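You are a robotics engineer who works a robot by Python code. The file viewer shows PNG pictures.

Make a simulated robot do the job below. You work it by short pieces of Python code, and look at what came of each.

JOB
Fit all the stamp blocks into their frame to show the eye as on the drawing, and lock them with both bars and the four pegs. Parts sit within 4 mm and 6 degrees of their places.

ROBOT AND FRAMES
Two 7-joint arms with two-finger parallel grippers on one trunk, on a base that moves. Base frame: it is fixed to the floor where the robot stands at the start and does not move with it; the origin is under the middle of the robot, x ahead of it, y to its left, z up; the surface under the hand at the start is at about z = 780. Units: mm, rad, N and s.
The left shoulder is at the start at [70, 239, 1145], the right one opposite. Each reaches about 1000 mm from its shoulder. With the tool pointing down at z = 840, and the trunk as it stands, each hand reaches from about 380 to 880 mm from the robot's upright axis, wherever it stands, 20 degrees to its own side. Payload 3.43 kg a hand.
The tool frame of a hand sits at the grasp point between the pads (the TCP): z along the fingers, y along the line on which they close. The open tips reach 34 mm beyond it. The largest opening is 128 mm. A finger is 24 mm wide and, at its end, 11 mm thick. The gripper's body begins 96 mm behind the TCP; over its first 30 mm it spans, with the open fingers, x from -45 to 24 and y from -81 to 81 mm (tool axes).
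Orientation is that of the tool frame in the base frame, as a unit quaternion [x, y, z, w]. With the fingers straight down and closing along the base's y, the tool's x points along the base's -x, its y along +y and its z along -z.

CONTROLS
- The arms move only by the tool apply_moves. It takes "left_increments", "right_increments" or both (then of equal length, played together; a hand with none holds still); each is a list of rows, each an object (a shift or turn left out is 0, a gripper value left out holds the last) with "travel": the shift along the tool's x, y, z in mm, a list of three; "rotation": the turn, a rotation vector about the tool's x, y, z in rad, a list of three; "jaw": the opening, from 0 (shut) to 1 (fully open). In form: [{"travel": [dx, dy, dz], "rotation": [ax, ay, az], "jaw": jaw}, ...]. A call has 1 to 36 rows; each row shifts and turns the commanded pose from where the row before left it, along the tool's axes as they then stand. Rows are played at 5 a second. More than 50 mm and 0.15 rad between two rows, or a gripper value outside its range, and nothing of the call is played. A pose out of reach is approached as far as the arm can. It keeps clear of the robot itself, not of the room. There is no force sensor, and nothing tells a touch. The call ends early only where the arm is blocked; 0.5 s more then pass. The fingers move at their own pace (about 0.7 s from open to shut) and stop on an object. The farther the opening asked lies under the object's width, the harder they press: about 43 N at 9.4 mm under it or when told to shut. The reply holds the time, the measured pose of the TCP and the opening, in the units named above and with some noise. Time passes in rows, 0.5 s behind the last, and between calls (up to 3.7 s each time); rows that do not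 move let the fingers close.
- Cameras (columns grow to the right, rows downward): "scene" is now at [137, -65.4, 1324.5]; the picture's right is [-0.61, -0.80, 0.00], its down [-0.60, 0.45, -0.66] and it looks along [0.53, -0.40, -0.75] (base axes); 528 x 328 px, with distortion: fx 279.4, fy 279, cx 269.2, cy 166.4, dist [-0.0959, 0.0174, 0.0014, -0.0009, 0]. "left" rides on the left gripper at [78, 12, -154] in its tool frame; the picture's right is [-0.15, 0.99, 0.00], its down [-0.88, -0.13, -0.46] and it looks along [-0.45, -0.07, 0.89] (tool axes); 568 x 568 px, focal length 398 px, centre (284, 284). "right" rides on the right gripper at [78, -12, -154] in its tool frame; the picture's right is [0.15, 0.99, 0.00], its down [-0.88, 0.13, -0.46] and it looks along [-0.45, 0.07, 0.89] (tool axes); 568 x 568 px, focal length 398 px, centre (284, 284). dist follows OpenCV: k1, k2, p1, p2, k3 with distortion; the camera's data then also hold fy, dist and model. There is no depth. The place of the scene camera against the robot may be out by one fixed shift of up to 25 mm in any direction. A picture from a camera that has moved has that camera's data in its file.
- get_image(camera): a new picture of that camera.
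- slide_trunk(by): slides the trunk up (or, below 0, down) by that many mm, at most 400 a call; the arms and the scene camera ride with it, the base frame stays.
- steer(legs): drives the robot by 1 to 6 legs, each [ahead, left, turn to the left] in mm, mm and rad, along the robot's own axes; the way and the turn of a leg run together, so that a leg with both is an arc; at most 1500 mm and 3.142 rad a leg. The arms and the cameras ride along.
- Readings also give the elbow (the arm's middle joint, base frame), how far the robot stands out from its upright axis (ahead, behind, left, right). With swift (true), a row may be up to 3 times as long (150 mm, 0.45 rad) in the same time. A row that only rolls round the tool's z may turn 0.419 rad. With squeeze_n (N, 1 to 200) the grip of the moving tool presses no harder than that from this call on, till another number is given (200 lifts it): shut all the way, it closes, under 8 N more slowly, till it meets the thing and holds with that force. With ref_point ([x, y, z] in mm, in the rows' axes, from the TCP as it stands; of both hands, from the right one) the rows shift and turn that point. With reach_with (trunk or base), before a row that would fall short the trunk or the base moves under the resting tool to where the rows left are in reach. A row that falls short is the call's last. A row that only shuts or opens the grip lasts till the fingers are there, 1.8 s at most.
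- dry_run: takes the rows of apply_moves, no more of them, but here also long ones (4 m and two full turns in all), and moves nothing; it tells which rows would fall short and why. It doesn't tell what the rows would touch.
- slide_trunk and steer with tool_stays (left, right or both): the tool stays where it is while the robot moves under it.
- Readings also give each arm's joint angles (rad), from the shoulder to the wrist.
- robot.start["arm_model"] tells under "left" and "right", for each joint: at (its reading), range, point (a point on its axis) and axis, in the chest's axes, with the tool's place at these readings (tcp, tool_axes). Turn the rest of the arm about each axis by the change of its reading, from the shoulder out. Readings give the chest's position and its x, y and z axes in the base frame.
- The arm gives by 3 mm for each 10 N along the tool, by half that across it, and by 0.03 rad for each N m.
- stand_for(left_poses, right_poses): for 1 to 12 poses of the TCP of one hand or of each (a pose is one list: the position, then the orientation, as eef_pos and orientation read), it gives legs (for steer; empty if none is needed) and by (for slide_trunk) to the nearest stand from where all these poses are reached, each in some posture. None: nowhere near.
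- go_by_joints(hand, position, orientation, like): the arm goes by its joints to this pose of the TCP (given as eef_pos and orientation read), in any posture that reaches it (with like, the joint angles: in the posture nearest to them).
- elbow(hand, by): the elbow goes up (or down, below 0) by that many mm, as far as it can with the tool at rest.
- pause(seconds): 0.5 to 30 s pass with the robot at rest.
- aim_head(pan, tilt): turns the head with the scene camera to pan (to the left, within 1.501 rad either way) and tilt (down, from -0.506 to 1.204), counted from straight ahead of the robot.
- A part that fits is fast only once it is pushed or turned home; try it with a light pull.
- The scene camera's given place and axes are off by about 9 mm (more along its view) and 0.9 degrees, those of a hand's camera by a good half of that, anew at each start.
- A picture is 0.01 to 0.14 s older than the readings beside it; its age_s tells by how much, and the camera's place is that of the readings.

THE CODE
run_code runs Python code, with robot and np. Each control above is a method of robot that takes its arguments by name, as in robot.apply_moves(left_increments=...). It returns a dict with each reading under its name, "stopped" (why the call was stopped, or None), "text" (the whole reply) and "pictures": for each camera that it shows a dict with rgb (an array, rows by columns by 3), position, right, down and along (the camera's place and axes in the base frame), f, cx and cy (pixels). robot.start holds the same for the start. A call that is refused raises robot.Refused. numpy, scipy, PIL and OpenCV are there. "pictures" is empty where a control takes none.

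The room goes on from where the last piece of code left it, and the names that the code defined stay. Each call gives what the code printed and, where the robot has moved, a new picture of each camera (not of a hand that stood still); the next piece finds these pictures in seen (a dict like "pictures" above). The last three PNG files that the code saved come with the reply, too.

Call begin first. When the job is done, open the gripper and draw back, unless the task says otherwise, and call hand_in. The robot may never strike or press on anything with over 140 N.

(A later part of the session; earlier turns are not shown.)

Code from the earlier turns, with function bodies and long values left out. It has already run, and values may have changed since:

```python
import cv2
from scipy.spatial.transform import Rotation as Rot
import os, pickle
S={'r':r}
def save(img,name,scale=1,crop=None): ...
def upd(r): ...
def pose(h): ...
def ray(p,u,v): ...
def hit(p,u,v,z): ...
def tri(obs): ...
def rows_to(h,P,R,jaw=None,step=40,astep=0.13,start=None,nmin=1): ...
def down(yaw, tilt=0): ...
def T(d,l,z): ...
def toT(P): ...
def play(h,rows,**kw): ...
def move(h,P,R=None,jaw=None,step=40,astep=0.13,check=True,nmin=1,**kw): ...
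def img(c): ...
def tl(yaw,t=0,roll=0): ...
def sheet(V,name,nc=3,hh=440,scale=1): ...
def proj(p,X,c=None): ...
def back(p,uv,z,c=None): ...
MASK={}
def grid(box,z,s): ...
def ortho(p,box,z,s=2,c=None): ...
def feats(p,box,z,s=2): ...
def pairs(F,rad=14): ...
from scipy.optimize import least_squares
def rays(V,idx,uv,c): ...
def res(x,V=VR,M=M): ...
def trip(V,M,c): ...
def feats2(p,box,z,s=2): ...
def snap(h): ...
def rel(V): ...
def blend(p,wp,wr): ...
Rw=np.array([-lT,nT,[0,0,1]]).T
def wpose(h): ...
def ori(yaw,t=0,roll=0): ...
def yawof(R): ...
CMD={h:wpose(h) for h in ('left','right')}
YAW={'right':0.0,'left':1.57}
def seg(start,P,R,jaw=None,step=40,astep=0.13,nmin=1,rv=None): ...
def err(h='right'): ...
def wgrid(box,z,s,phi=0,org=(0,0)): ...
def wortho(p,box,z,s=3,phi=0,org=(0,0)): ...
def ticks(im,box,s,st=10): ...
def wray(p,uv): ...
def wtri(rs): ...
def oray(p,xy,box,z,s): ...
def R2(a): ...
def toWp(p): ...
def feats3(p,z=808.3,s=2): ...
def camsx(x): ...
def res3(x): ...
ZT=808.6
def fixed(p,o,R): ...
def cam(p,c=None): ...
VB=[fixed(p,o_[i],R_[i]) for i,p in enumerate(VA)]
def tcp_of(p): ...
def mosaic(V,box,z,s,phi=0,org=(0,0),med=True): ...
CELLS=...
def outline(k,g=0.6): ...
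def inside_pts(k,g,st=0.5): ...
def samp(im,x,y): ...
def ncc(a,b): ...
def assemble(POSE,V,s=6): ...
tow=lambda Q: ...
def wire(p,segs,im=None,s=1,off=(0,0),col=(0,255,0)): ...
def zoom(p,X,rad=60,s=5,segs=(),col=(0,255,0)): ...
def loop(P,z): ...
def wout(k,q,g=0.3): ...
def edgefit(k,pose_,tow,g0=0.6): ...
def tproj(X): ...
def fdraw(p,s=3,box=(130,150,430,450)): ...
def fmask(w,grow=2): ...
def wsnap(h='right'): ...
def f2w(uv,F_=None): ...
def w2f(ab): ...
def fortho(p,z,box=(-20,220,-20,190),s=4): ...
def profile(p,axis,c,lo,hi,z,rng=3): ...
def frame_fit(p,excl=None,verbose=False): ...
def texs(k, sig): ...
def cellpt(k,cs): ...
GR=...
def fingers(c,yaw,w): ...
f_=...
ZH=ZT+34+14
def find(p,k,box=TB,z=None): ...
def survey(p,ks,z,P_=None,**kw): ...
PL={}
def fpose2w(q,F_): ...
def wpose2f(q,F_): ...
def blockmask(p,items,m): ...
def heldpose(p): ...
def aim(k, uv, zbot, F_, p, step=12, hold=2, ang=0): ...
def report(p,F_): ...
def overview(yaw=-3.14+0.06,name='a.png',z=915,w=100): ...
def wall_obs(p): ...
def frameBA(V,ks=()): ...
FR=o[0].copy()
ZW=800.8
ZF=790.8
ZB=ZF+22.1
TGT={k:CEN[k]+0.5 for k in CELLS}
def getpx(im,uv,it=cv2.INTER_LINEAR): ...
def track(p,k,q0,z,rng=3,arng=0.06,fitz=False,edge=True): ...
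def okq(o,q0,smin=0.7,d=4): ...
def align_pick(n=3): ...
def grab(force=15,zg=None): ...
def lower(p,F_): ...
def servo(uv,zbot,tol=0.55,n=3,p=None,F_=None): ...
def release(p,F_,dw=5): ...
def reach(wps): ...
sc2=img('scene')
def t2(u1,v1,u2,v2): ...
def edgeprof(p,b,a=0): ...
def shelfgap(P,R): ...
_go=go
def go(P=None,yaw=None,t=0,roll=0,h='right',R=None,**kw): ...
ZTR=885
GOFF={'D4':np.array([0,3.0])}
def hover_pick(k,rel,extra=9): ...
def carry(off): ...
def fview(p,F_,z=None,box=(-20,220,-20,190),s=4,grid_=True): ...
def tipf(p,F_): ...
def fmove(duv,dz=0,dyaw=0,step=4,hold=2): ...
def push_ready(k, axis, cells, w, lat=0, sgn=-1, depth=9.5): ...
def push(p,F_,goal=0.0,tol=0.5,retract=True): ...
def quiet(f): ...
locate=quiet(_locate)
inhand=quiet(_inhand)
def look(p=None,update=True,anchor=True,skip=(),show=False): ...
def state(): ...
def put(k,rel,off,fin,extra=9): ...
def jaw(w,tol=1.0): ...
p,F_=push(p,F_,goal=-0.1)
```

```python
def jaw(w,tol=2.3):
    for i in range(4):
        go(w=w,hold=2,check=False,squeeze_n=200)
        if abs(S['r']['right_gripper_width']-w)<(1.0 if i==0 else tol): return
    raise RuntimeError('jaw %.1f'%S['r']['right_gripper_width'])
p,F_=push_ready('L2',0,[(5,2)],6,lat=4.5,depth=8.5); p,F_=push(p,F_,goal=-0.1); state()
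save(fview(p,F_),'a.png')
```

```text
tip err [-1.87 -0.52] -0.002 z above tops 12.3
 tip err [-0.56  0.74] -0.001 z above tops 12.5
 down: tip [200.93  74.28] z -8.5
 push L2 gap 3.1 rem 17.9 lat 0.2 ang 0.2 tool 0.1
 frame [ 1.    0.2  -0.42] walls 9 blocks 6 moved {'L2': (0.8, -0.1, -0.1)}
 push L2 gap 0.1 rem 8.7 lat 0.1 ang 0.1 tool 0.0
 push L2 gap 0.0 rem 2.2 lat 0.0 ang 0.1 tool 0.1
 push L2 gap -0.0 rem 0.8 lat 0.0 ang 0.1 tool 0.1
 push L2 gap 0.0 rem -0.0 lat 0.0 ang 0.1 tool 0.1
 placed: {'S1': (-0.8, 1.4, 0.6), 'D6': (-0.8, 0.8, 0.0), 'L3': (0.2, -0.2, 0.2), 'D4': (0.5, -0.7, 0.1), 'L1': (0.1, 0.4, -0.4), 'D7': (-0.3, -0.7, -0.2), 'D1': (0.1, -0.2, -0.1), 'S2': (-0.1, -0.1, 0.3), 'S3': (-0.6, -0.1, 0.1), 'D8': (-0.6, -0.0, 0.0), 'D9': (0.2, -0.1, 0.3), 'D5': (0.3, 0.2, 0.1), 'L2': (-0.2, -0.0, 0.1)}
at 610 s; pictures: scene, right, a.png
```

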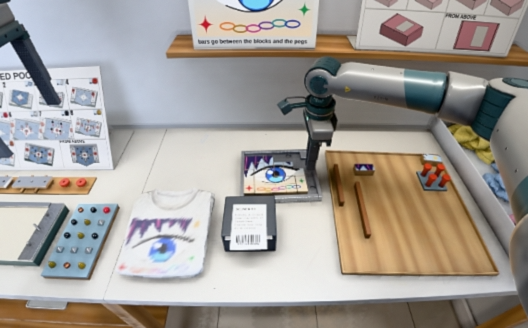

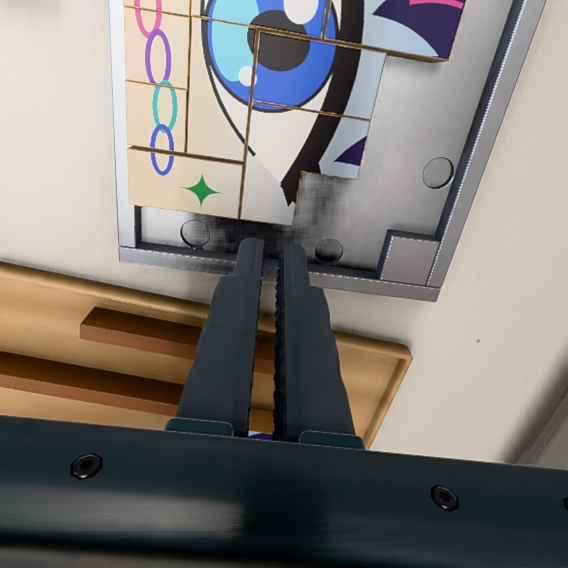

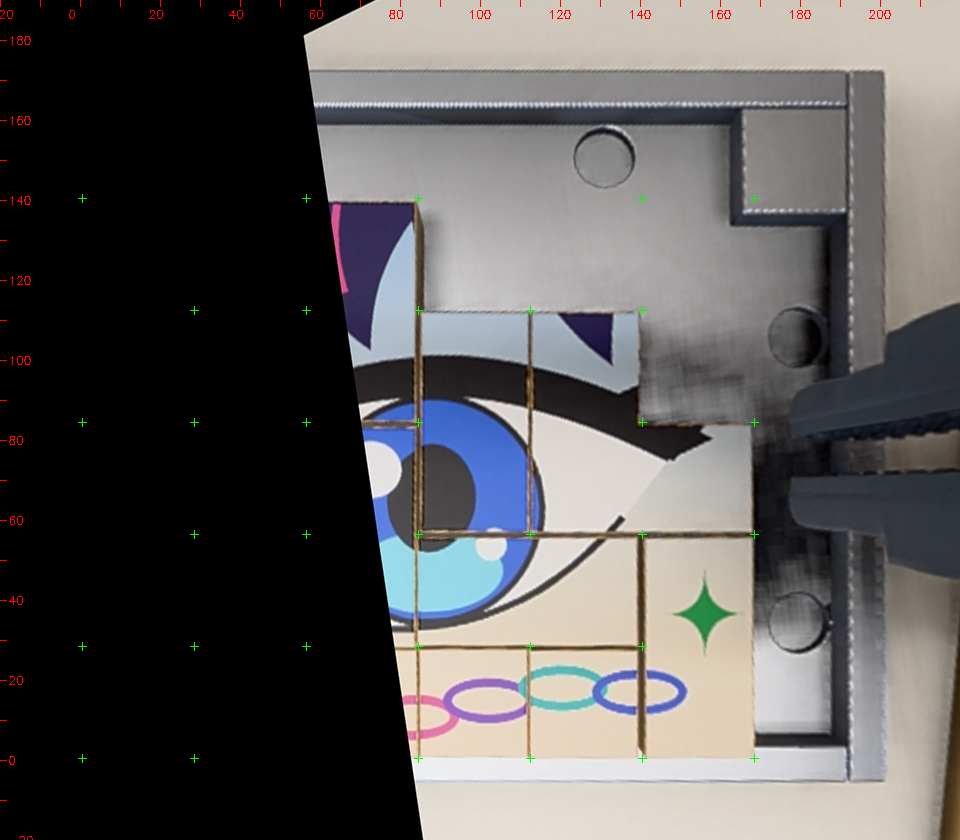

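```python
GR['D2']=([(3,4),(4,4)],0,55.2); GOFF['D2']=np.array([0,2.5])
p,F_=put('D2',0,[18,3],[18,0.0]); state()
p,F_=push_ready('D2',0,CELLS['D2'],0,lat=1.0,depth=8.5); p,F_=push(p,F_,goal=-0.2); state()
save(fview(p,F_),'a.png')
```

```text
align D2 (array([100.23, 735.27,   0.01]), 0.933, 1.0) e [-1.84 -0.57] 0.003 z 858.4
align D2 (array([ 99.59, 736.14,   0.01]), 0.935, 1.0) e [-0.23  0.33] 0.002 z 858.9
down (array([ 99.22, 735.41,   0.01]), 0.93, 1.0) [ 99.04 736.44 834.7 ] dz 2.1
width 54.6
gripped (array([ 99.42, 736.24,   0.01]), 0.931, 0.88) (array([ 1.1 , -0.09, 26.07]), np.float64(0.00306284076364971))
 held D2 off target [20.44  2.93] ang -0.01 bottom above floor 29.1
 held D2 off target [20.44  2.93] ang -0.01 bottom above floor 29.1
 held D2 off target [18.19  3.67] ang -0.05 bottom above floor 25.6
 frame [-0.63  0.01  0.46] walls 11 blocks 11 moved {'D9': (0.5, -0.2, 0.1)}
 held D2 off target [17.59  1.93] ang -0.05 bottom above floor 14.5
 held D2 off target [17.45  3.37] ang -0.02 bottom above floor 1.2
 held D2 off target [17.3   0.69] ang -0.04 bottom above floor 1.0
 held D2 off target [18.66 -0.44] ang -0.02 bottom above floor 2.9
 held D2 off target [17.91 -0.07] ang -0.05 bottom above floor 1.8
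 held D2 off target [17.5  -0.58] ang -0.02 bottom above floor 0.3
 opened 59.6
 placed: {'S1': (-0.8, 1.4, 0.6), 'D6': (-0.8, 0.8, 0.0), 'L3': (0.2, -0.2, 0.2), 'D4': (0.5, -0.7, 0.1), 'L1': (0.1, 0.4, -0.4), 'D7': (-0.3, -0.7, -0.2), 'D1': (0.1, -0.2, -0.1), 'S2': (-0.1, -0.1, 0.3), 'S3': (-0.6, -0.1, 0.1), 'D8': (-0.6, -0.0, 0.0), 'D9': (0.2, -0.1, 0.3), 'D5': (0.3, 0.2, 0.1), 'L2': (-0.2, -0.0, 0.1), 'D2': (17.5, -0.3, -0.1)}
 tip err [-1.7  -0.11] 0.004 z above tops 13.8
 tip err [-0.11 -0.5 ] 0.003 z above tops 12.9
 down: tip [158.95 126.97] z 0.5
Traceback (most recent call last):
  File "code65", line 4, in <module>
    p,F_=push_ready('D2',0,CELLS['D2'],0,lat=1.0,depth=8.5); p,F_=push(p,F_,goal=-0.2); state()
         ~~~~~~~~~~^^^^^^^^^^^^^^^^^^^^^^^^^^^^^^^^^^^^^^^^
  File "code55", line 21, in push_ready
    if z-ZB>-depth+3: raise RuntimeError('finger rests on something')
                      ^^^^^^^^^^^^^^^^^^^^^^^^^^^^^^^^^^^^^^^^^^^^^^^
RuntimeError: finger rests on something
at 640 s; pictures: scene, right
```

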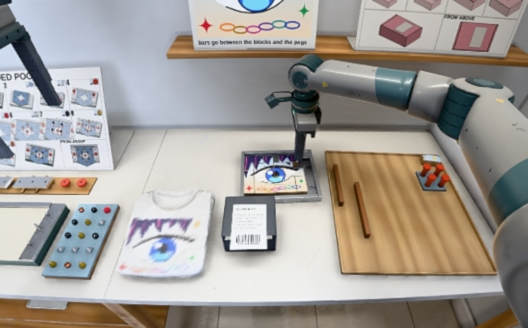

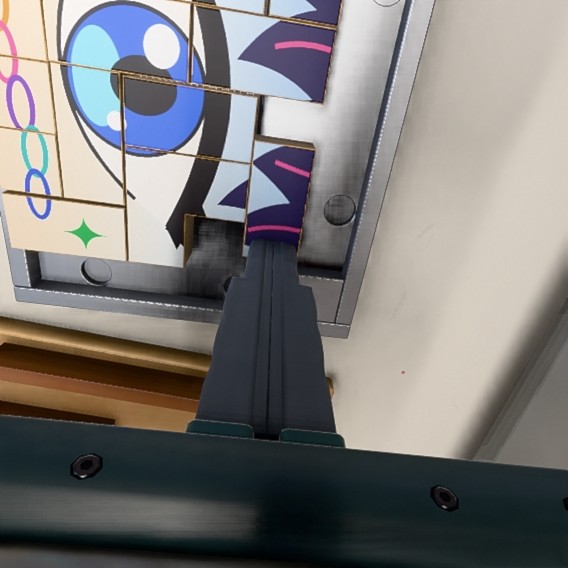

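```python
fmove([0,0],21,step=8)
p,F_=push_ready('D2',0,[(4,4)],0,lat=1.0,depth=8.5); p,F_=push(p,F_,goal=-0.2); state()
save(fview(p,F_),'a.png')
```

```text
tip err [-1.3   0.81] 0.003 z above tops 12.8
 tip err [-0.27 -0.61] 0.003 z above tops 12.4
 down: tip [172.92 127.67] z -8.0
 push D2 gap 3.3 rem 17.8 lat -0.2 ang 0.1 tool -0.2
 frame [ 0.11 -0.91  0.26] walls 11 blocks 9 moved {'D2': (1.4, 0.2, 0.2)}
 push D2 gap -0.1 rem 9.2 lat 0.0 ang 0.3 tool -0.2
 push D2 gap -0.1 rem 2.2 lat -0.1 ang 0.0 tool -0.2
 frame [-0.4   0.2   0.11] walls 11 blocks 9 moved {'D2': (0.6, -0.2, -0.1)}
 push D2 gap -0.0 rem 1.4 lat -0.3 ang -0.1 tool -0.2
 frame [ 0.04 -0.17  0.2 ] walls 11 blocks 9 moved {'D2': (-0.5, 0.1, 0.2)}
 push D2 gap -0.0 rem -0.4 lat -0.2 ang 0.2 tool -0.2
 frame [ 0.39 -0.18  0.48] walls 11 blocks 9 moved {'S3': (0.1, -0.5, -0.1)}
 placed: {'S1': (-0.8, 1.4, 0.6), 'D6': (-0.8, 0.8, 0.0), 'L3': (0.2, -0.2, 0.2), 'D4': (0.5, -0.7, 0.1), 'L1': (0.1, 0.4, -0.4), 'D7': (-0.3, -0.7, -0.2), 'D1': (0.1, -0.2, -0.1), 'S2': (-0.1, -0.1, 0.3), 'S3': (-0.5, -0.6, -0.0), 'D8': (-0.6, -0.0, 0.0), 'D9': (0.4, -0.6, 0.5), 'D5': (0.3, 0.2, 0.1), 'L2': (-0.2, -0.0, 0.1), 'D2': (-0.6, -0.0, 0.1)}
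at 650 s; pictures: scene, right, a.png
```

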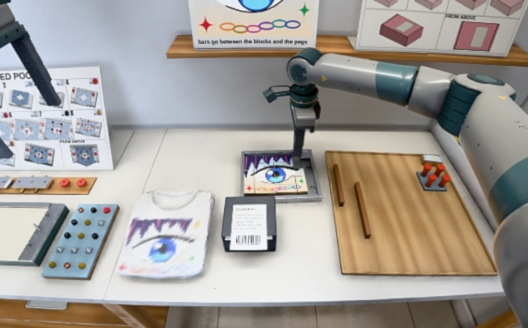

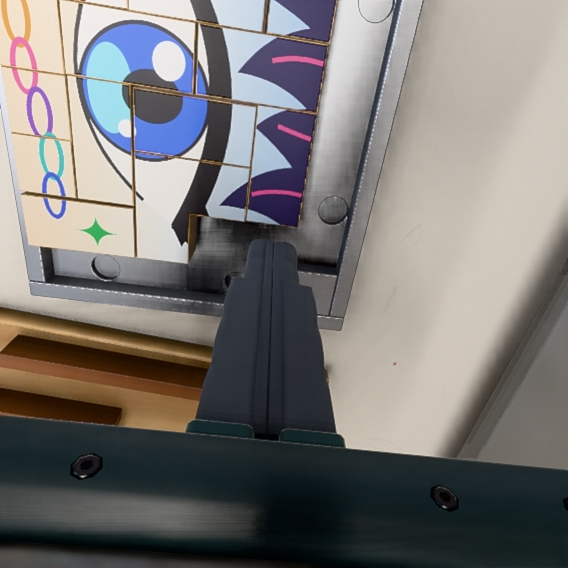

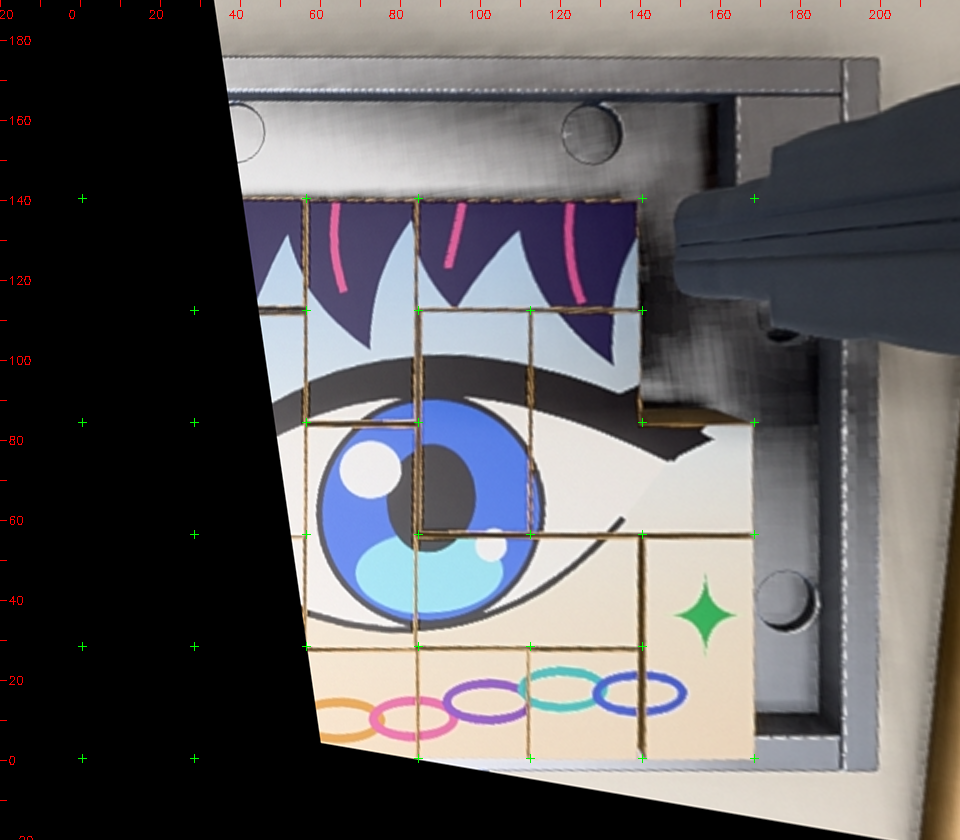

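```python
HV=[]
go(np.r_[CMD['right'][0][:2],ZTR])
for uv,yaw,t,z in [((110,110),-1.5,-0.2,900),((120,60),-3.08,-0.25,900),((110,90),-4.4,-0.2,900),((110,125),0.06,-0.15,900)]:
    go(np.r_[f2w(uv),z],yaw,t,w=128,hold=2); p,F_=look(); HV.append((p,F_))
ims=[]
for p,F_ in HV:
    ims.append(np.hstack([fview(p,F_,ZW,(150,215,120,185),5,False)]+[wortho(p,(c[0]-13,c[0]+13,c[1]-13,c[1]+13),ZF,12.5,F_[2],F_[:2])[0] for c in [(34.5,160.5),(134.5,160.5),(188.5,110.5),(188.5,30.5)]]))
    for i in range(4): cv2.circle(ims[-1],(int((325*(i+1)+162.5)*16),int(162.5*16)),int(8.2*12.5*16),(0,255,0),1,cv2.LINE_AA,4)
save(np.vstack(ims),'a.png')
```

```text
frame [-1.01 -0.2   1.07] walls 16 blocks 12 moved {'D7': (0.7, 0.1, -0.0)}
 frame [-0.62  0.61  0.78] walls 14 blocks 14 moved {'D9': (-0.3, 0.6, -0.1)}
at 666 s; pictures: scene, right, a.png
```

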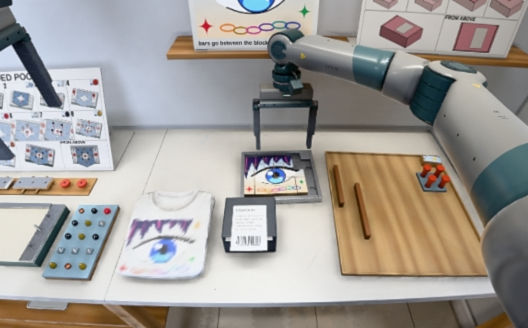

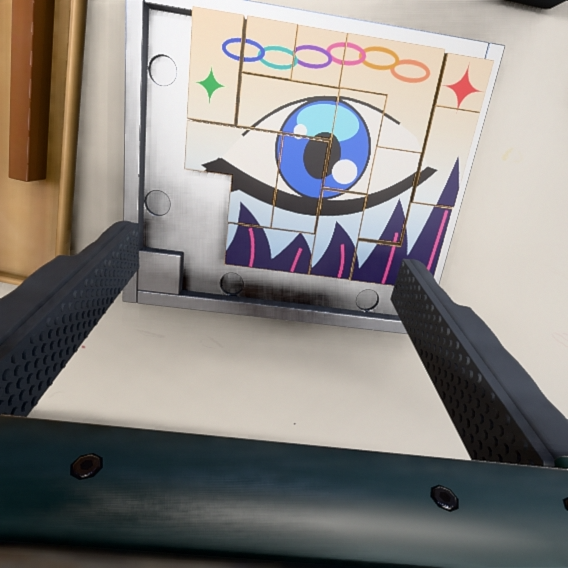

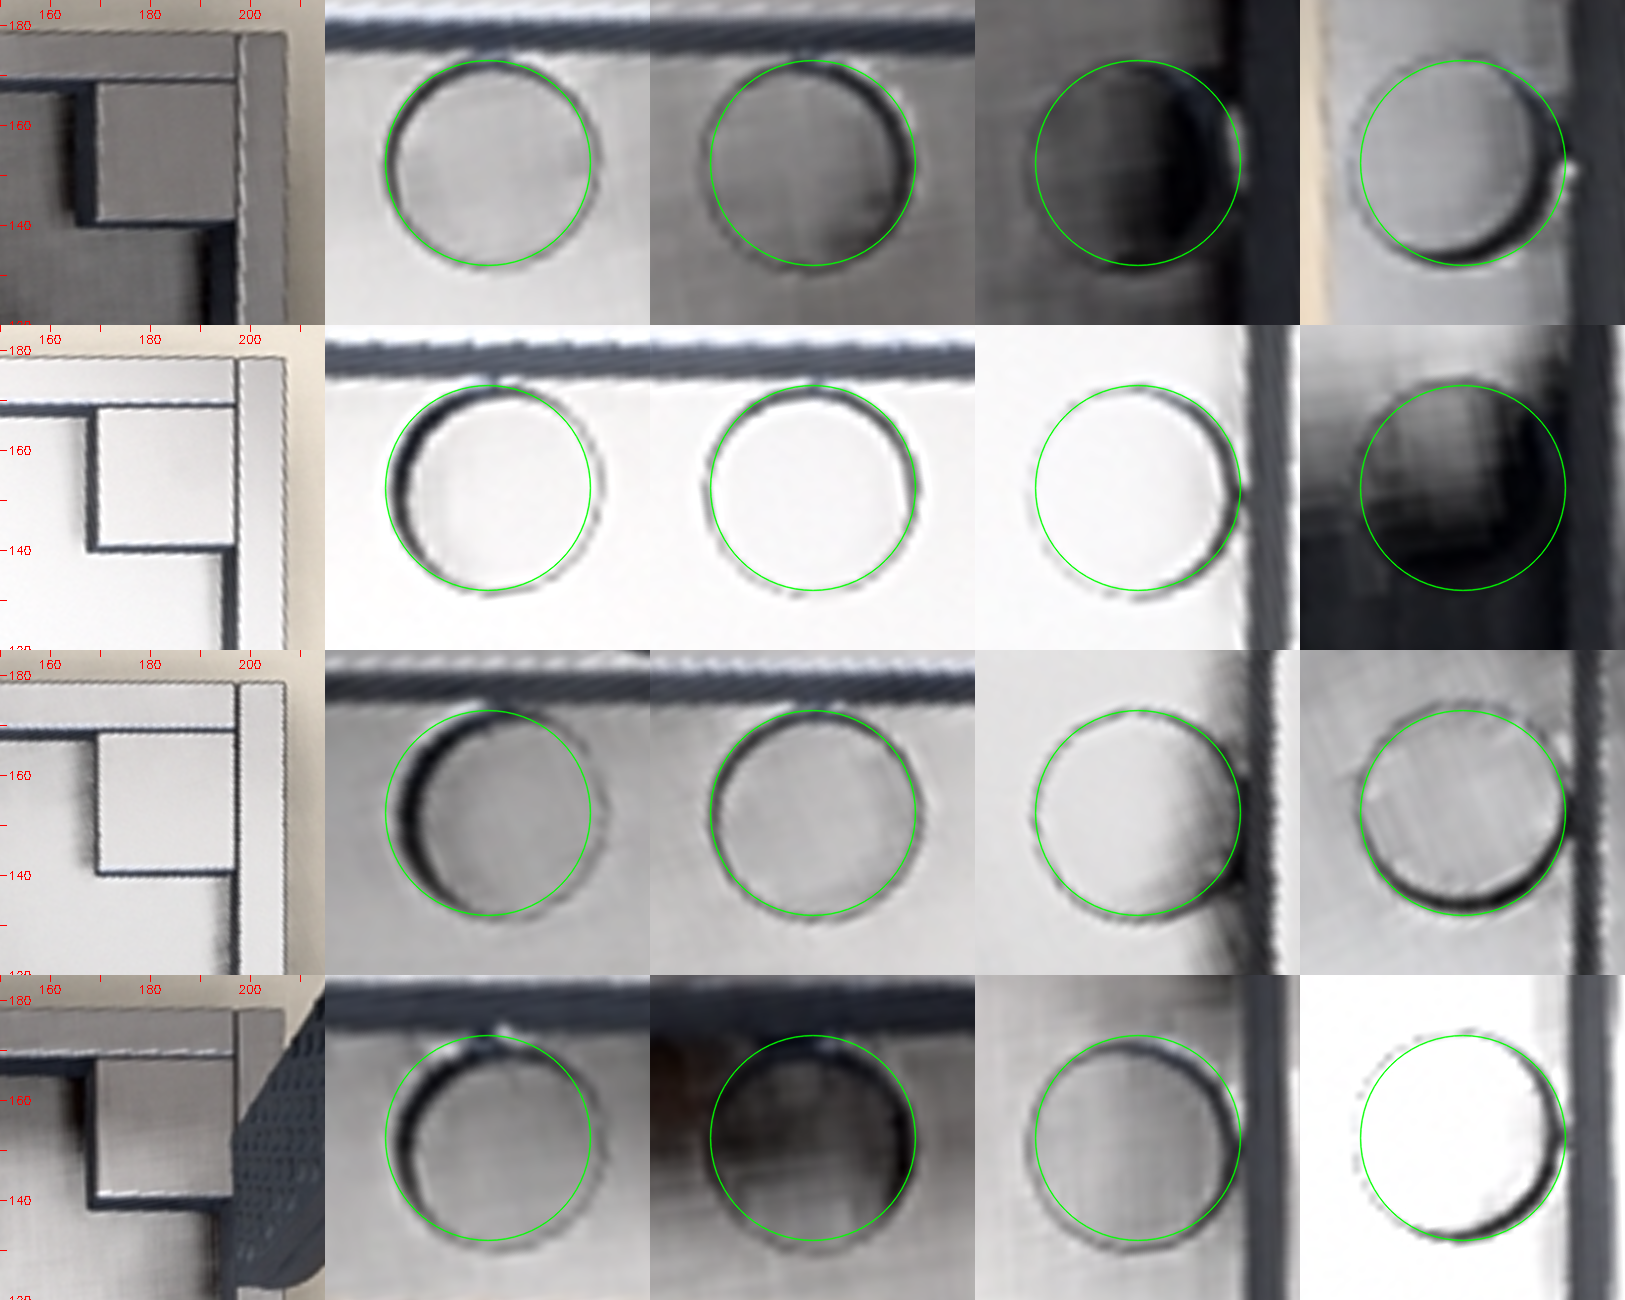

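```python
HOLES={'H1':np.array([35.1,160.2]),'H2':np.array([134.4,160.3]),'H3':np.array([188.2,110.2]),'H4':np.array([188.3,30.7])}
go([0,690,ZTR],-1.0,0,w=36)
p=hover_pick('D3',0); p=grab(); p,F_=carry([18,2.5])
aim('D3',TGT['D3']+[18,2.5],ZB+3,F_,p,step=5); p=inhand(); F_,obs=locate(p,True); f_=report(p,F_)
assert f_[1]-TGT['D3'][1]>0.8 and abs(f_[0]-TGT['D3'][0]-18)<2
aim('D3',TGT['D3']+[18,2.5],ZF+15,F_,p,step=5)
p,F_=servo(TGT['D3']+[18,-0.6],ZF+14,tol=0.35,n=4)
save(fview(p,F_,ZW,(130,215,70,185),7,False),'a.png')
```

```text
Traceback (most recent call last):
  File "code68", line 3, in <module>
    go([0,690,ZTR],-1.0,0,w=36)
    ~~^^^^^^^^^^^^^^^^^^^^^^^^^
  File "code50", line 17, in go
    if g<8: raise RuntimeError(f'too near the shelf {g:.1f} at {s_:.2f}')
            ^^^^^^^^^^^^^^^^^^^^^^^^^^^^^^^^^^^^^^^^^^^^^^^^^^^^^^^^^^^^^
RuntimeError: too near the shelf -0.9 at 0.00
at 666 s; pictures: none, as the robot has not moved
```

```python
print(err())
_go(np.r_[f2w([110,100]),895],0.06,0)
def go(P=None,yaw=None,t=0,roll=0,h='right',R=None,**kw):
    p0_,R0_=CMD[h]; P1=p0_ if P is None else np.array(P,float)
    R1=R if R is not None else (R0_ if yaw is None else ori(yaw,t,roll))
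    for s_ in np.linspace(0,1,25):
        if yaw is not None and abs(yaw-YAW[h])>2.5: Rs=[ori(YAW[h]+(yaw-YAW[h])*s_),ori(YAW[h]+(yaw-YAW[h])*s_,t*s_,roll*s_)]
        else: Rs=[R0_*Rot.from_rotvec(s_*(R0_.inv()*R1).as_rotvec())]
        g=min(shelfgap(p0_+(P1-p0_)*s_,R_) for R_ in Rs)
        if g<8: raise RuntimeError(f'too near the shelf {g:.1f} at {s_:.2f}')
    return _go(P,yaw,t,roll,h,R=R,**kw)
go([0,690,ZTR],-1.0,0,w=36)
r=upd(robot.aim_head(pan=-0.45,tilt=0.35)); sc4=img('scene'); r=upd(robot.aim_head(pan=-0.45,tilt=0.8))
def rect_scene(p):
    A,Z=np.meshgrid(np.arange(-450,50,0.5),np.arange(1420,1050,-0.5)); X=np.stack([A,857+np.maximum(Z-1103,0)*0.2,Z],-1).reshape(-1,3)@Rw.T
    Rc=np.array([p['right'],p['down'],p['along']]); K=np.array([[p['f'],0,p['cx']],[0,p['fy'],p['cy']],[0,0,1]])
    uv=cv2.projectPoints((X-p['position'])@Rc.T,np.zeros(3),np.zeros(3),K,p['dist'])[0].reshape(*A.shape,2).astype(np.float32)
    return cv2.remap(p['rgb'],uv[...,0],uv[...,1],cv2.INTER_CUBIC)
save(np.hstack([rect_scene(sc2),rect_scene(sc4)]),'a.png',0.7)
```

```text
(array([1.84, 0.39, 1.4 ]), array([ 2.24,  3.81, -3.6 ]))
at 672 s; pictures: scene, right, a.png
```

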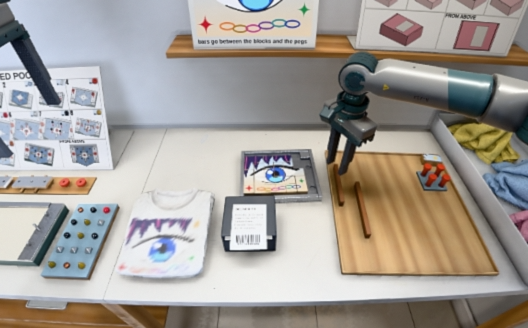

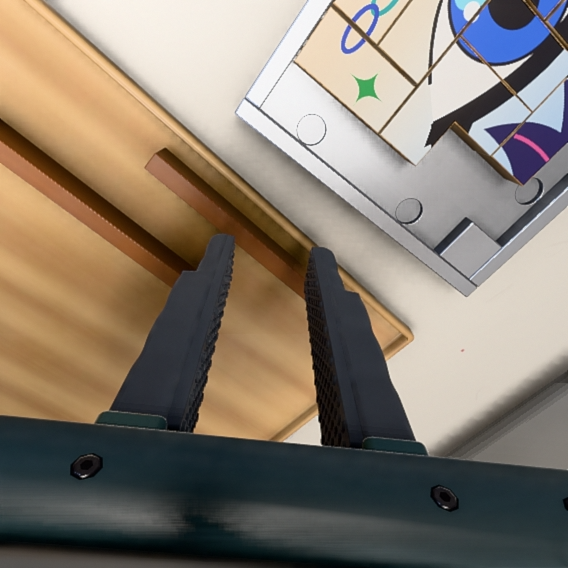

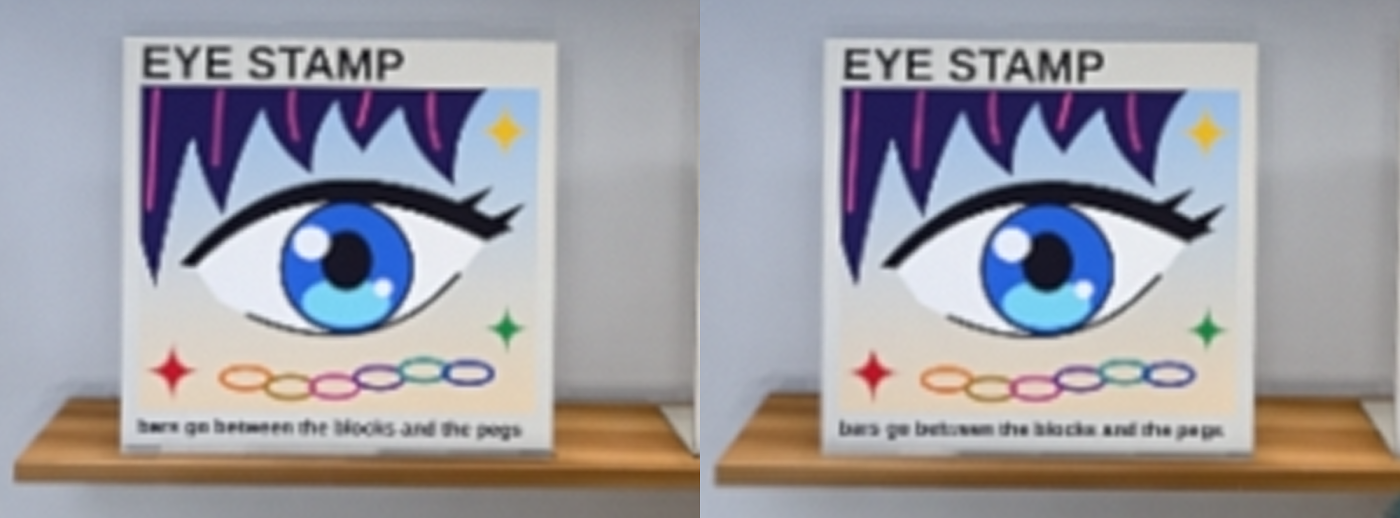

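```python
p=hover_pick('D3',0); p=grab(); p,F_=carry([18,2.5])
aim('D3',TGT['D3']+[18,2.5],ZB+3,F_,p,step=5); p=inhand(); F_,obs=locate(p,True); f_=report(p,F_)
assert f_[1]-TGT['D3'][1]>0.8 and abs(f_[0]-TGT['D3'][0]-18)<2
aim('D3',TGT['D3']+[18,2.5],ZF+15,F_,p,step=5)
p,F_=servo(TGT['D3']+[18,-0.6],ZF+14,tol=0.35,n=4)
save(fview(p,F_,ZW,(130,215,70,185),7,False),'a.png')
```

```text
align D3 (array([324.64, 779.18,  -1.73]), 0.955, 1.0) e [-1.22  2.16] 0.009 z 856.4
align D3 (array([324.76, 779.82,  -1.72]), 0.949, 1.0) e [ 0.4  -0.16] 0.003 z 857.1
down (array([325.57, 779.91,  -1.73]), 0.936, 1.0) [325.11 779.97 833.13] dz 0.5
width 27.0
gripped (array([324.36, 780.01,  -1.73]), 0.921, 0.87) (array([-0.02, -0.08, 25.28]), np.float64(0.0008643271460080371))
 frame [-0.94 -0.24  1.11] walls 10 blocks 12 moved {'D7': (-0.5, -0.0, -0.0)}
 held D3 off target [18.62  1.25] ang 0.03 bottom above floor 27.9
 frame [-0.85 -0.21  0.81] walls 10 blocks 12 moved {'D7': (-0.5, -0.0, 0.0)}
 held D3 off target [18.11  2.8 ] ang -0.02 bottom above floor 25.0
 frame [-0.88 -0.01  1.37] walls 11 blocks 12 moved {'D4': (-0.5, -0.0, 0.3), 'D7': (-0.7, -0.1, 0.1)}
 held D3 off target [18.61  2.19] ang 0.0 bottom above floor 16.4
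 frame [-0.96  0.55  0.12] walls 12 blocks 12 moved {'D7': (-0.6, -0.0, -0.0)}
 held D3 off target [17.93 -1.22] ang -0.04 bottom above floor 13.5
 frame [-0.99  0.53  0.1 ] walls 12 blocks 12 moved {'D7': (-0.6, -0.1, -0.1)}
 held D3 off target [18.05 -0.98] ang -0.03 bottom above floor 14.0
 frame [-0.52  0.52  0.41] walls 12 blocks 12 moved {'D7': (-0.7, -0.1, -0.0)}
 held D3 off target [17.84  0.45] ang -0.02 bottom above floor 14.4
 frame [ 0.04 -0.55  0.23] walls 11 blocks 12 moved {'D7': (-0.6, -0.1, -0.1)}
 held D3 off target [17.78 -0.33] ang -0.02 bottom above floor 13.6
at 693 s; pictures: scene, right, a.png
```

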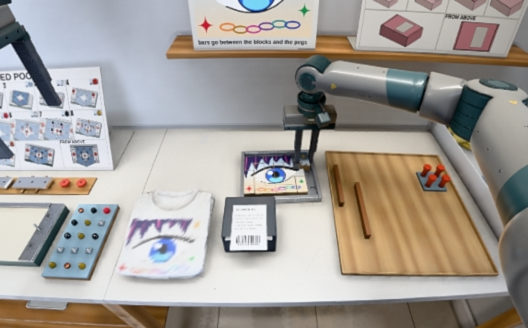

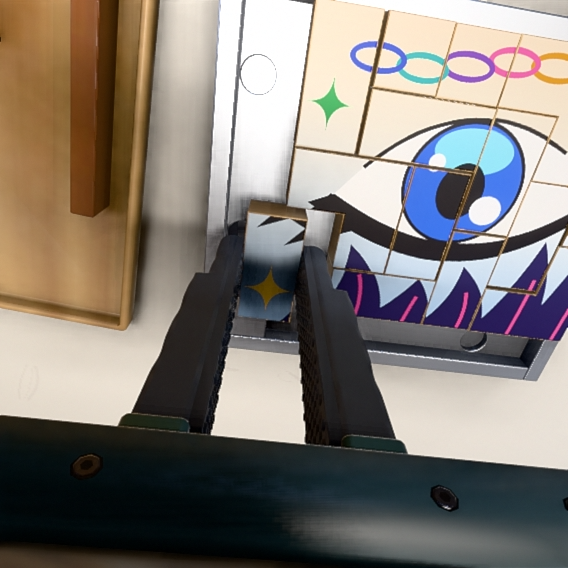

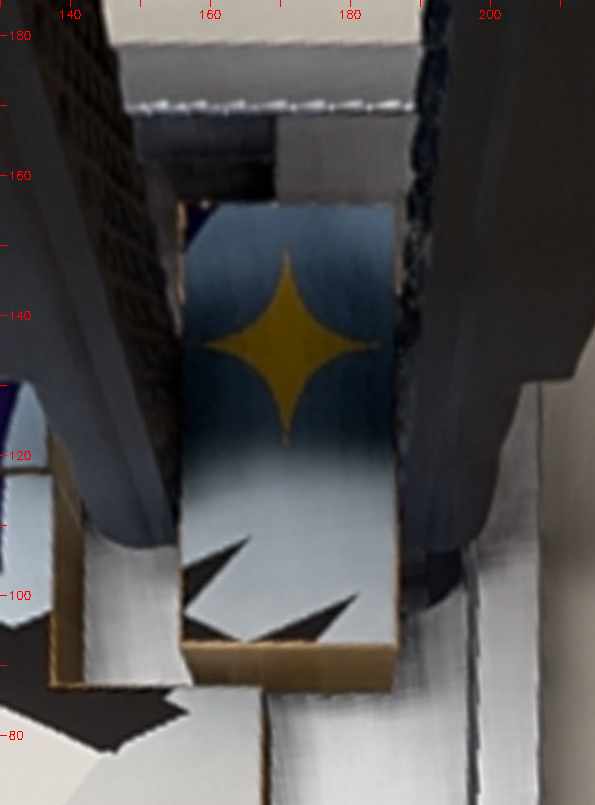

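```python
aim('D3',TGT['D3']+[18,-0.7],ZF+7.5,F_,p,step=2); p=inhand(); F_,obs=locate(p,True); report(p,F_)
assert heldpose(p)[1]-22.1<ZF+9.2
aim('D3',TGT['D3']+[18,-0.4],ZF+2,F_,p,step=2); p=inhand(); F_,obs=locate(p,True); report(p,F_)
assert heldpose(p)[1]-22.1<ZF+4
p,F_=release(p,F_); state()
p,F_=push_ready('D3',0,CELLS['D3'],22,depth=8.5); p,F_=push(p,F_,goal=-0.4); state()
p,F_=overview(0.06,z=905,w=128)
```

```text
frame [-1.49 -0.43  0.35] walls 11 blocks 11 moved {'D4': (-0.7, -0.1, 0.3), 'L1': (-0.7, 0.3, 0.0), 'D7': (-0.8, -0.3, 0.1), 'D1': (-0.5, 0.0, 0.3), 'D9': (0.5, -0.5, 0.3)}
 held D3 off target [18.84 -1.06] ang 0.01 bottom above floor 8.9
 frame [-0.97  0.18  1.05] walls 11 blocks 11 moved {'D7': (-0.5, -0.0, -0.1)}
 held D3 off target [18.23  0.21] ang 0.0 bottom above floor 1.5
 frame [-0.92  0.21  0.66] walls 11 blocks 11 moved {'D7': (-0.6, -0.1, -0.0)}
 held D3 off target [17.62  0.16] ang -0.01 bottom above floor 0.4
 opened 32.8
 frame [-0.13  0.43  0.53] walls 12 blocks 13 moved {'D4': (-0.5, 0.0, 0.2), 'L1': (-0.5, 0.4, -0.0), 'D7': (-0.7, -0.2, 0.0), 'D9': (0.5, -0.4, 0.2)}
 placed: {'S1': (-0.8, 1.4, 0.6), 'D6': (-0.8, 0.8, 0.0), 'L3': (0.2, -0.2, 0.2), 'D4': (-0.0, -0.7, 0.2), 'L1': (-0.3, 0.7, -0.4), 'D7': (-0.3, -0.7, -0.2), 'D1': (0.1, -0.2, -0.1), 'S2': (-0.1, -0.1, 0.3), 'S3': (-0.5, -0.2, 0.2), 'D8': (-0.6, -0.0, 0.0), 'D9': (0.6, -0.5, 0.6), 'D5': (0.3, 0.2, 0.1), 'L2': (-0.2, -0.0, 0.1), 'D2': (-0.6, -0.0, 0.1), 'D3': (17.9, 0.4, -0.0)}
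 frame [-0.09 -0.22 -0.39] walls 11 blocks 7 moved {'D3': (-0.5, 0.0, 0.0)}
 tip err [-2.2   1.19] 0.001 z above tops 12.3
 tip err [0.34 0.22] 0.001 z above tops 12.0
 down: tip [200.46 113.27] z -8.3
 push D3 gap 3.0 rem 17.8 lat 0.3 ang 0.1 tool -0.1
 push D3 gap -0.1 rem 8.1 lat 0.2 ang 0.1 tool -0.1
 frame [-0.48 -0.11 -0.3 ] walls 10 blocks 8 moved {'D3': (0.8, 0.1, -0.1)}
 push D3 gap 0.1 rem 3.3 lat 0.2 ang 0.0 tool -0.1
 push D3 gap -0.1 rem 0.4 lat 0.3 ang 0.2 tool -0.1
 placed: {'S1': (-0.8, 1.4, 0.6), 'D6': (-0.8, 0.8, 0.0), 'L3': (0.2, -0.2, 0.2), 'D4': (-0.0, -0.7, 0.2), 'L1': (-0.3, 0.7, -0.4), 'D7': (-0.3, -0.7, -0.2), 'D1': (0.1, -0.2, -0.1), 'S2': (-0.1, -0.1, 0.3), 'S3': (-0.5, -0.2, 0.2), 'D8': (-0.6, -0.0, 0.0), 'D9': (0.3, -0.1, 0.5), 'D5': (0.3, 0.2, 0.1), 'L2': (-0.2, -0.0, 0.1), 'D2': (-0.6, -0.0, 0.1), 'D3': (0.0, 0.3, 0.2)}
at 715 s; pictures: scene, right, a.png
```

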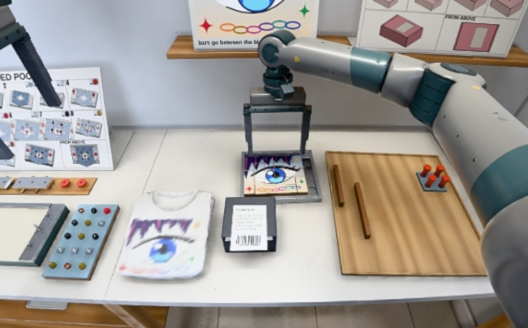

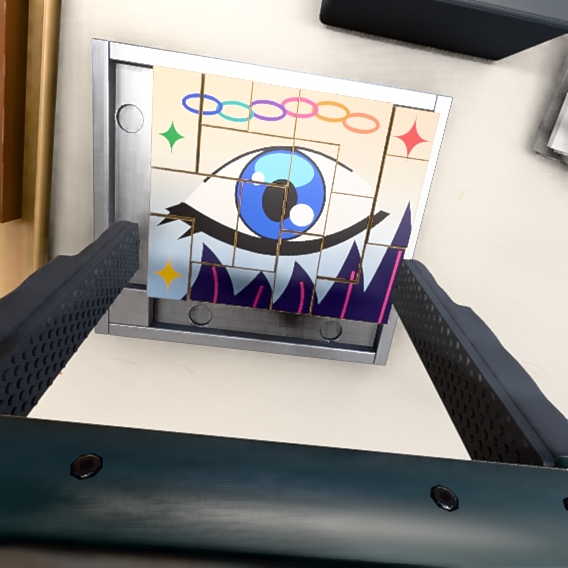

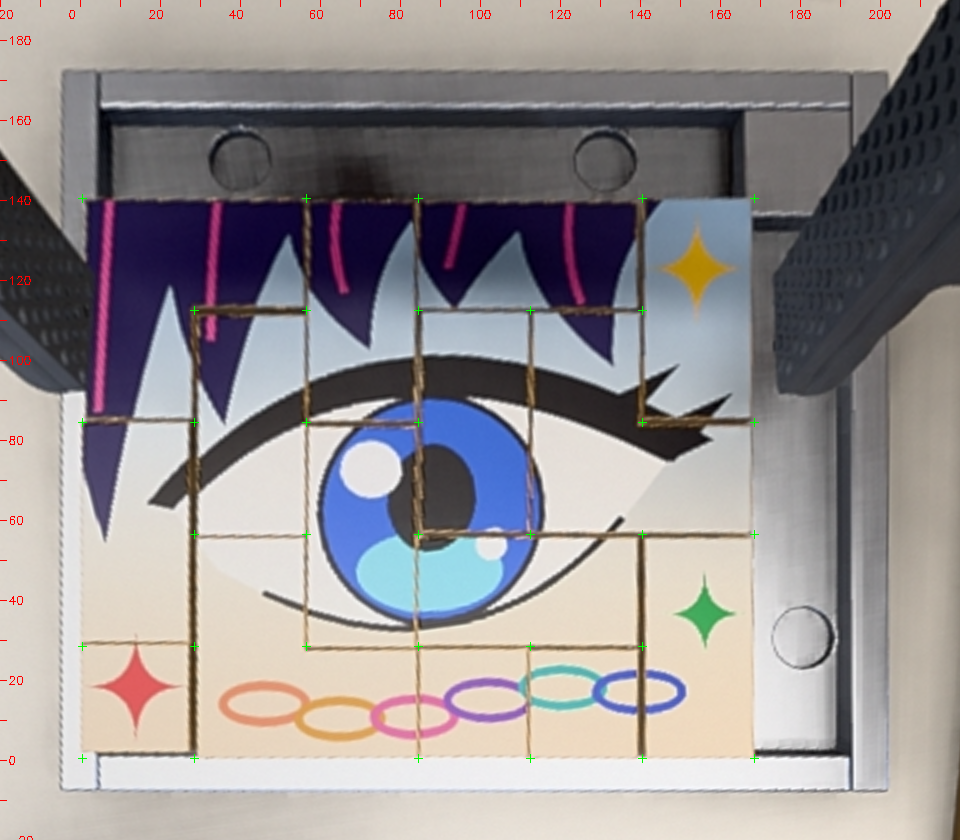

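```python
pickle.dump((PL,FR),open('pl.pkl','wb'))
idx=[0,1,2,3,4,11,12,17,21,22,26]
ims=[]
for c in [(67.5,681.5),(62.5,517),(19,749),(15,612)]:
    box=(c[0]-15,c[0]+15,c[1]-15,c[1]+15); row=[]
    for i in range(len(VB)):
        im,m=wortho(VB[i],box,ZT,7)
        if (m>0).mean()>0.9 and len(row)<8:
            im=im.copy(); cv2.drawMarker(im,(105,105),(0,255,0),cv2.MARKER_CROSS,9); o=cam(VB[i])[0]; cv2.putText(im,'%d: %.2f %.2f'%(i,(c[0]-o[0])/(o[2]-ZT),(c[1]-o[1])/(o[2]-ZT)),(2,12),0,0.45,(0,0,255),1); row.append(im)
    while len(row)<8: row.append(np.zeros_like(row[0]))
    ims.append(np.hstack(row))
save(np.vstack(ims),'a.png')
```

```text
at 715 s; pictures: a.png
```

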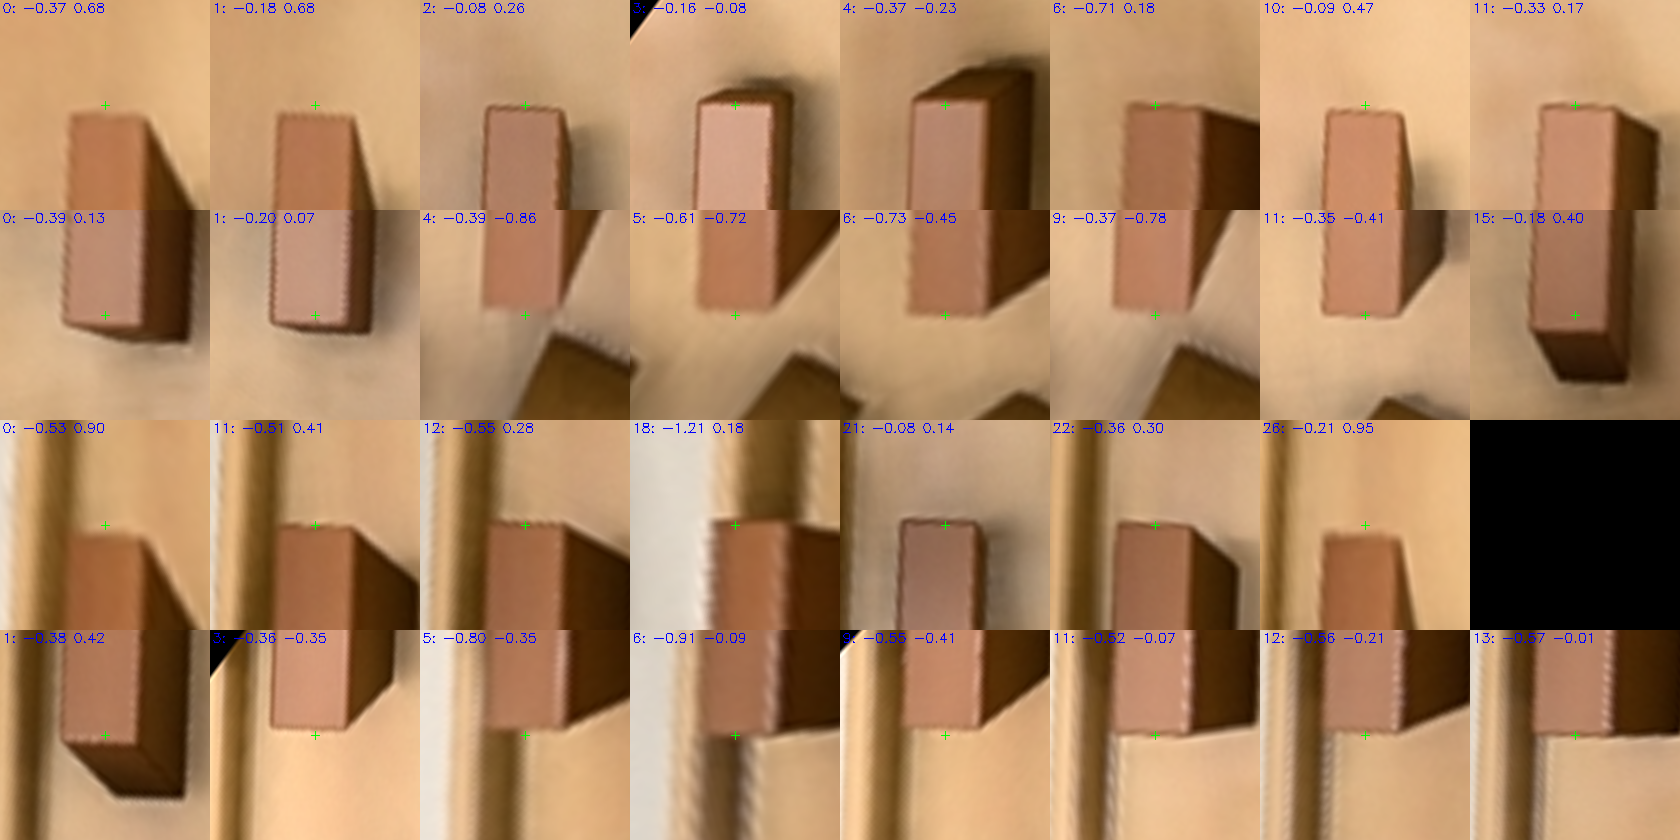

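```python
BAR={'BS':np.array([5.55,69.0]),'BL':np.array([83.0,5.55])}; HBAR=19.9; ZTB=ZT-22.1+HBAR; ZBB=ZF+HBAR
def barrect(k,g=0): h=BAR[k]+g; return np.array([(-h[0],-h[1]),(h[0],-h[1]),(h[0],h[1]),(-h[0],h[1])])
def bar_fit(p,k,q0,z,rng=2.5,mask=None,show=False):
    im=cv2.GaussianBlur(p['rgb'].astype(np.float32),(0,0),0.5); mk=p.get('mask',MASK['right']) if mask is None else mask
    q=np.array(q0,float); o=barrect(k,-0.15)
    for it in range(2):
        ts=np.arange(-rng,rng+.01,0.1); A=[];b=[];ed=[]
        for i in range(4):
            a_,b_=o[i],o[(i+1)%4]; Ln=np.linalg.norm(b_-a_); d=(b_-a_)/Ln; n=np.array([d[1],-d[0]])
            for s_ in (np.arange(4,Ln-3,4.) if Ln>20 else np.arange(3,Ln-2.5,1.)):
                P=a_+d*s_; Q=np.array([(P+d*e+ts[:,None]*n)@R2(q[2]).T+q[:2] for e in ((-1.5,0,1.5) if Ln>20 else (-.4,0,.4))]).reshape(-1,2)
                uv=proj(p,np.c_[Q,np.full(len(Q),z)]).astype(np.float32)
                if (getpx(mk,uv,cv2.INTER_NEAREST)==0).any(): continue
                v=np.log(getpx(im,uv,cv2.INTER_CUBIC).clip(0).reshape(3,-1,3).mean(0)+10); gr=np.linalg.norm(np.gradient(v,axis=0),axis=1)
                pk=[j for j in range(2,len(ts)-2) if gr[j]>=gr[j-1] and gr[j]>=gr[j+1] and gr[j]>max(0.012,0.4*gr.max())]
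                if not pk: continue
                j=pk[0]; A.append([n[0],n[1],(n@np.array([-P[1],P[0]]))/60]); b.append(ts[j]); ed.append(i)
        if len(b)<4: return None
        A=np.array(A);b=np.array(b); ed=np.array(ed); r_=least_squares(lambda x:np.r_[A@x-b,0.02*x],np.zeros(3),loss='cauchy',f_scale=0.25); x=r_.x
        q=np.r_[q[:2]+R2(q[2])@x[:2],q[2]+x[2]/60]; rng=min(rng,1.5)
    e=-r_.fun[:-3]
    return q,[(int((ed==i).sum()),round(float(np.median(e[ed==i])),2) if (ed==i).any() else None) for i in range(4)]
BP={'BS':np.array([16.3,680.9,-0.03]),'BL':np.array([64.5,599,np.pi/2-0.03])}
np.set_printoptions(precision=3)
for k in BP:
    qs=[]
    for i in (0,1,2,3,11,12,17,21,26):
        o=bar_fit(VB[i],k,BP[k],ZTB)
        if o: print(k,i,o); qs.append(o[0])
    BP[k]=np.median(qs,0)
print(BP); np.set_printoptions(precision=2)
def bar_overlay(p,k,q,z,s=2,crop=(0,0,568,440)):
    im=cv2.resize(p['rgb'][crop[1]:crop[3],crop[0]:crop[2]],None,fx=s,fy=s,interpolation=cv2.INTER_CUBIC); wire(p,loop(barrect(k)@R2(q[2]).T+q[:2],z),im,s,crop[:2]); return im
def bar_hover(k,rel,roll=0):
    q=BP[k]; yaw=q[2]+rel; S['pick']=(k,rel,np.zeros(2))
    go(np.r_[CMD['right'][0][:2],ZTR]); go(np.r_[q[:2],ZTR],yaw,w=21); jaw(21); go(np.r_[q[:2],ZH-2],hold=2)
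    for it in range(3):
        p=wsnap(); o=bar_fit(p,k,q,ZTB); assert o is not None and np.abs(o[0]-q)[:2].max()<3 and sum(n for n,_ in o[1])>20,o
        P,R=tcp_of(p); e=o[0][:2]-(P+R.apply([0,0,29]))[:2]; ea=(o[0][2]+rel-yawof(R)+np.pi)%(2*np.pi)-np.pi; print(o,e,round(ea,3),P[2])
        if np.abs(e).max()<0.8 and abs(ea)<0.01 or it==2: break
        go(CMD['right'][0]+np.r_[e,0],YAW['right']+ea,hold=2)
    return p,o[0]
p,q=bar_hover('BS',0); save(bar_overlay(p,'BS',q,ZTB),'a.png')
```

```text
BS 0 (array([ 15.845, 680.597,  -0.033]), [(1, 0.2), (14, 0.14), (6, -0.0), (12, 0.34)])
BS 1 (array([ 15.822, 680.423,  -0.032]), [(6, 0.0), (29, -0.03), (0, None), (20, -0.05)])
BS 3 (array([ 15.51 , 680.776,  -0.028]), [(6, 0.0), (8, -0.06), (0, None), (3, -0.11)])
BS 11 (array([ 15.349, 681.257,  -0.037]), [(6, -0.16), (33, 0.7), (6, -0.14), (33, 0.19)])
BS 12 (array([ 15.599, 680.737,  -0.035]), [(6, 0.1), (33, 0.31), (6, 0.55), (33, 0.34)])
BS 17 (array([ 16.04 , 681.664,  -0.036]), [(6, -0.0), (32, -0.09), (0, None), (31, -0.1)])
BS 21 (array([ 15.8  , 680.563,  -0.035]), [(6, -0.77), (33, -0.12), (6, -0.13), (33, -0.1)])
BS 26 (array([ 15.46 , 680.683,  -0.035]), [(6, -0.41), (33, 0.15), (6, -0.29), (33, 0.13)])
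BL 0 (array([ 64.427, 598.678,   1.538]), [(40, 0.02), (6, -0.19), (27, 0.18), (6, -0.11)])
BL 1 (array([ 64.306, 598.755,   1.536]), [(40, -0.09), (6, 0.1), (40, -0.21), (6, 0.15)])
BL 2 (array([ 64.302, 598.397,   1.532]), [(40, -0.14), (6, -0.03), (29, -0.12), (1, -0.07)])
BL 3 (array([ 64.394, 598.831,   1.533]), [(40, -0.2), (6, 0.1), (40, -0.1), (6, 0.35)])
BL 11 (array([ 64.538, 598.475,   1.531]), [(40, -0.11), (6, -0.27), (40, -0.12), (6, -0.13)])
BL 12 (array([ 64.574, 598.534,   1.531]), [(40, -0.19), (6, -0.06), (40, -0.12), (6, -0.04)])
BL 17 (array([ 64.412, 598.536,   1.534]), [(29, -0.26), (6, -0.01), (29, -0.17), (3, 0.01)])
BL 21 (array([ 63.823, 598.841,   1.533]), [(33, -0.09), (6, -0.04), (33, -0.09), (0, None)])
BL 26 (array([ 64.077, 598.952,   1.539]), [(40, -0.05), (6, -0.09), (40, -0.09), (6, -0.06)])
{'BS': array([ 15.699, 680.71 ,  -0.035]), 'BL': array([ 64.394, 598.678,   1.533])}
(array([ 15.61, 680.69,  -0.03]), [(6, 0.03), (33, 0.01), (6, 0.02), (33, -0.01)]) [-0.59  2.  ] 0.002 855.7087640587348
(array([ 15.49, 680.49,  -0.03]), [(6, -0.16), (33, -0.03), (6, -0.19), (33, -0.02)]) [-0.05 -0.74] 0.002 854.4914511965999
at 719 s; pictures: scene, right, a.png
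```

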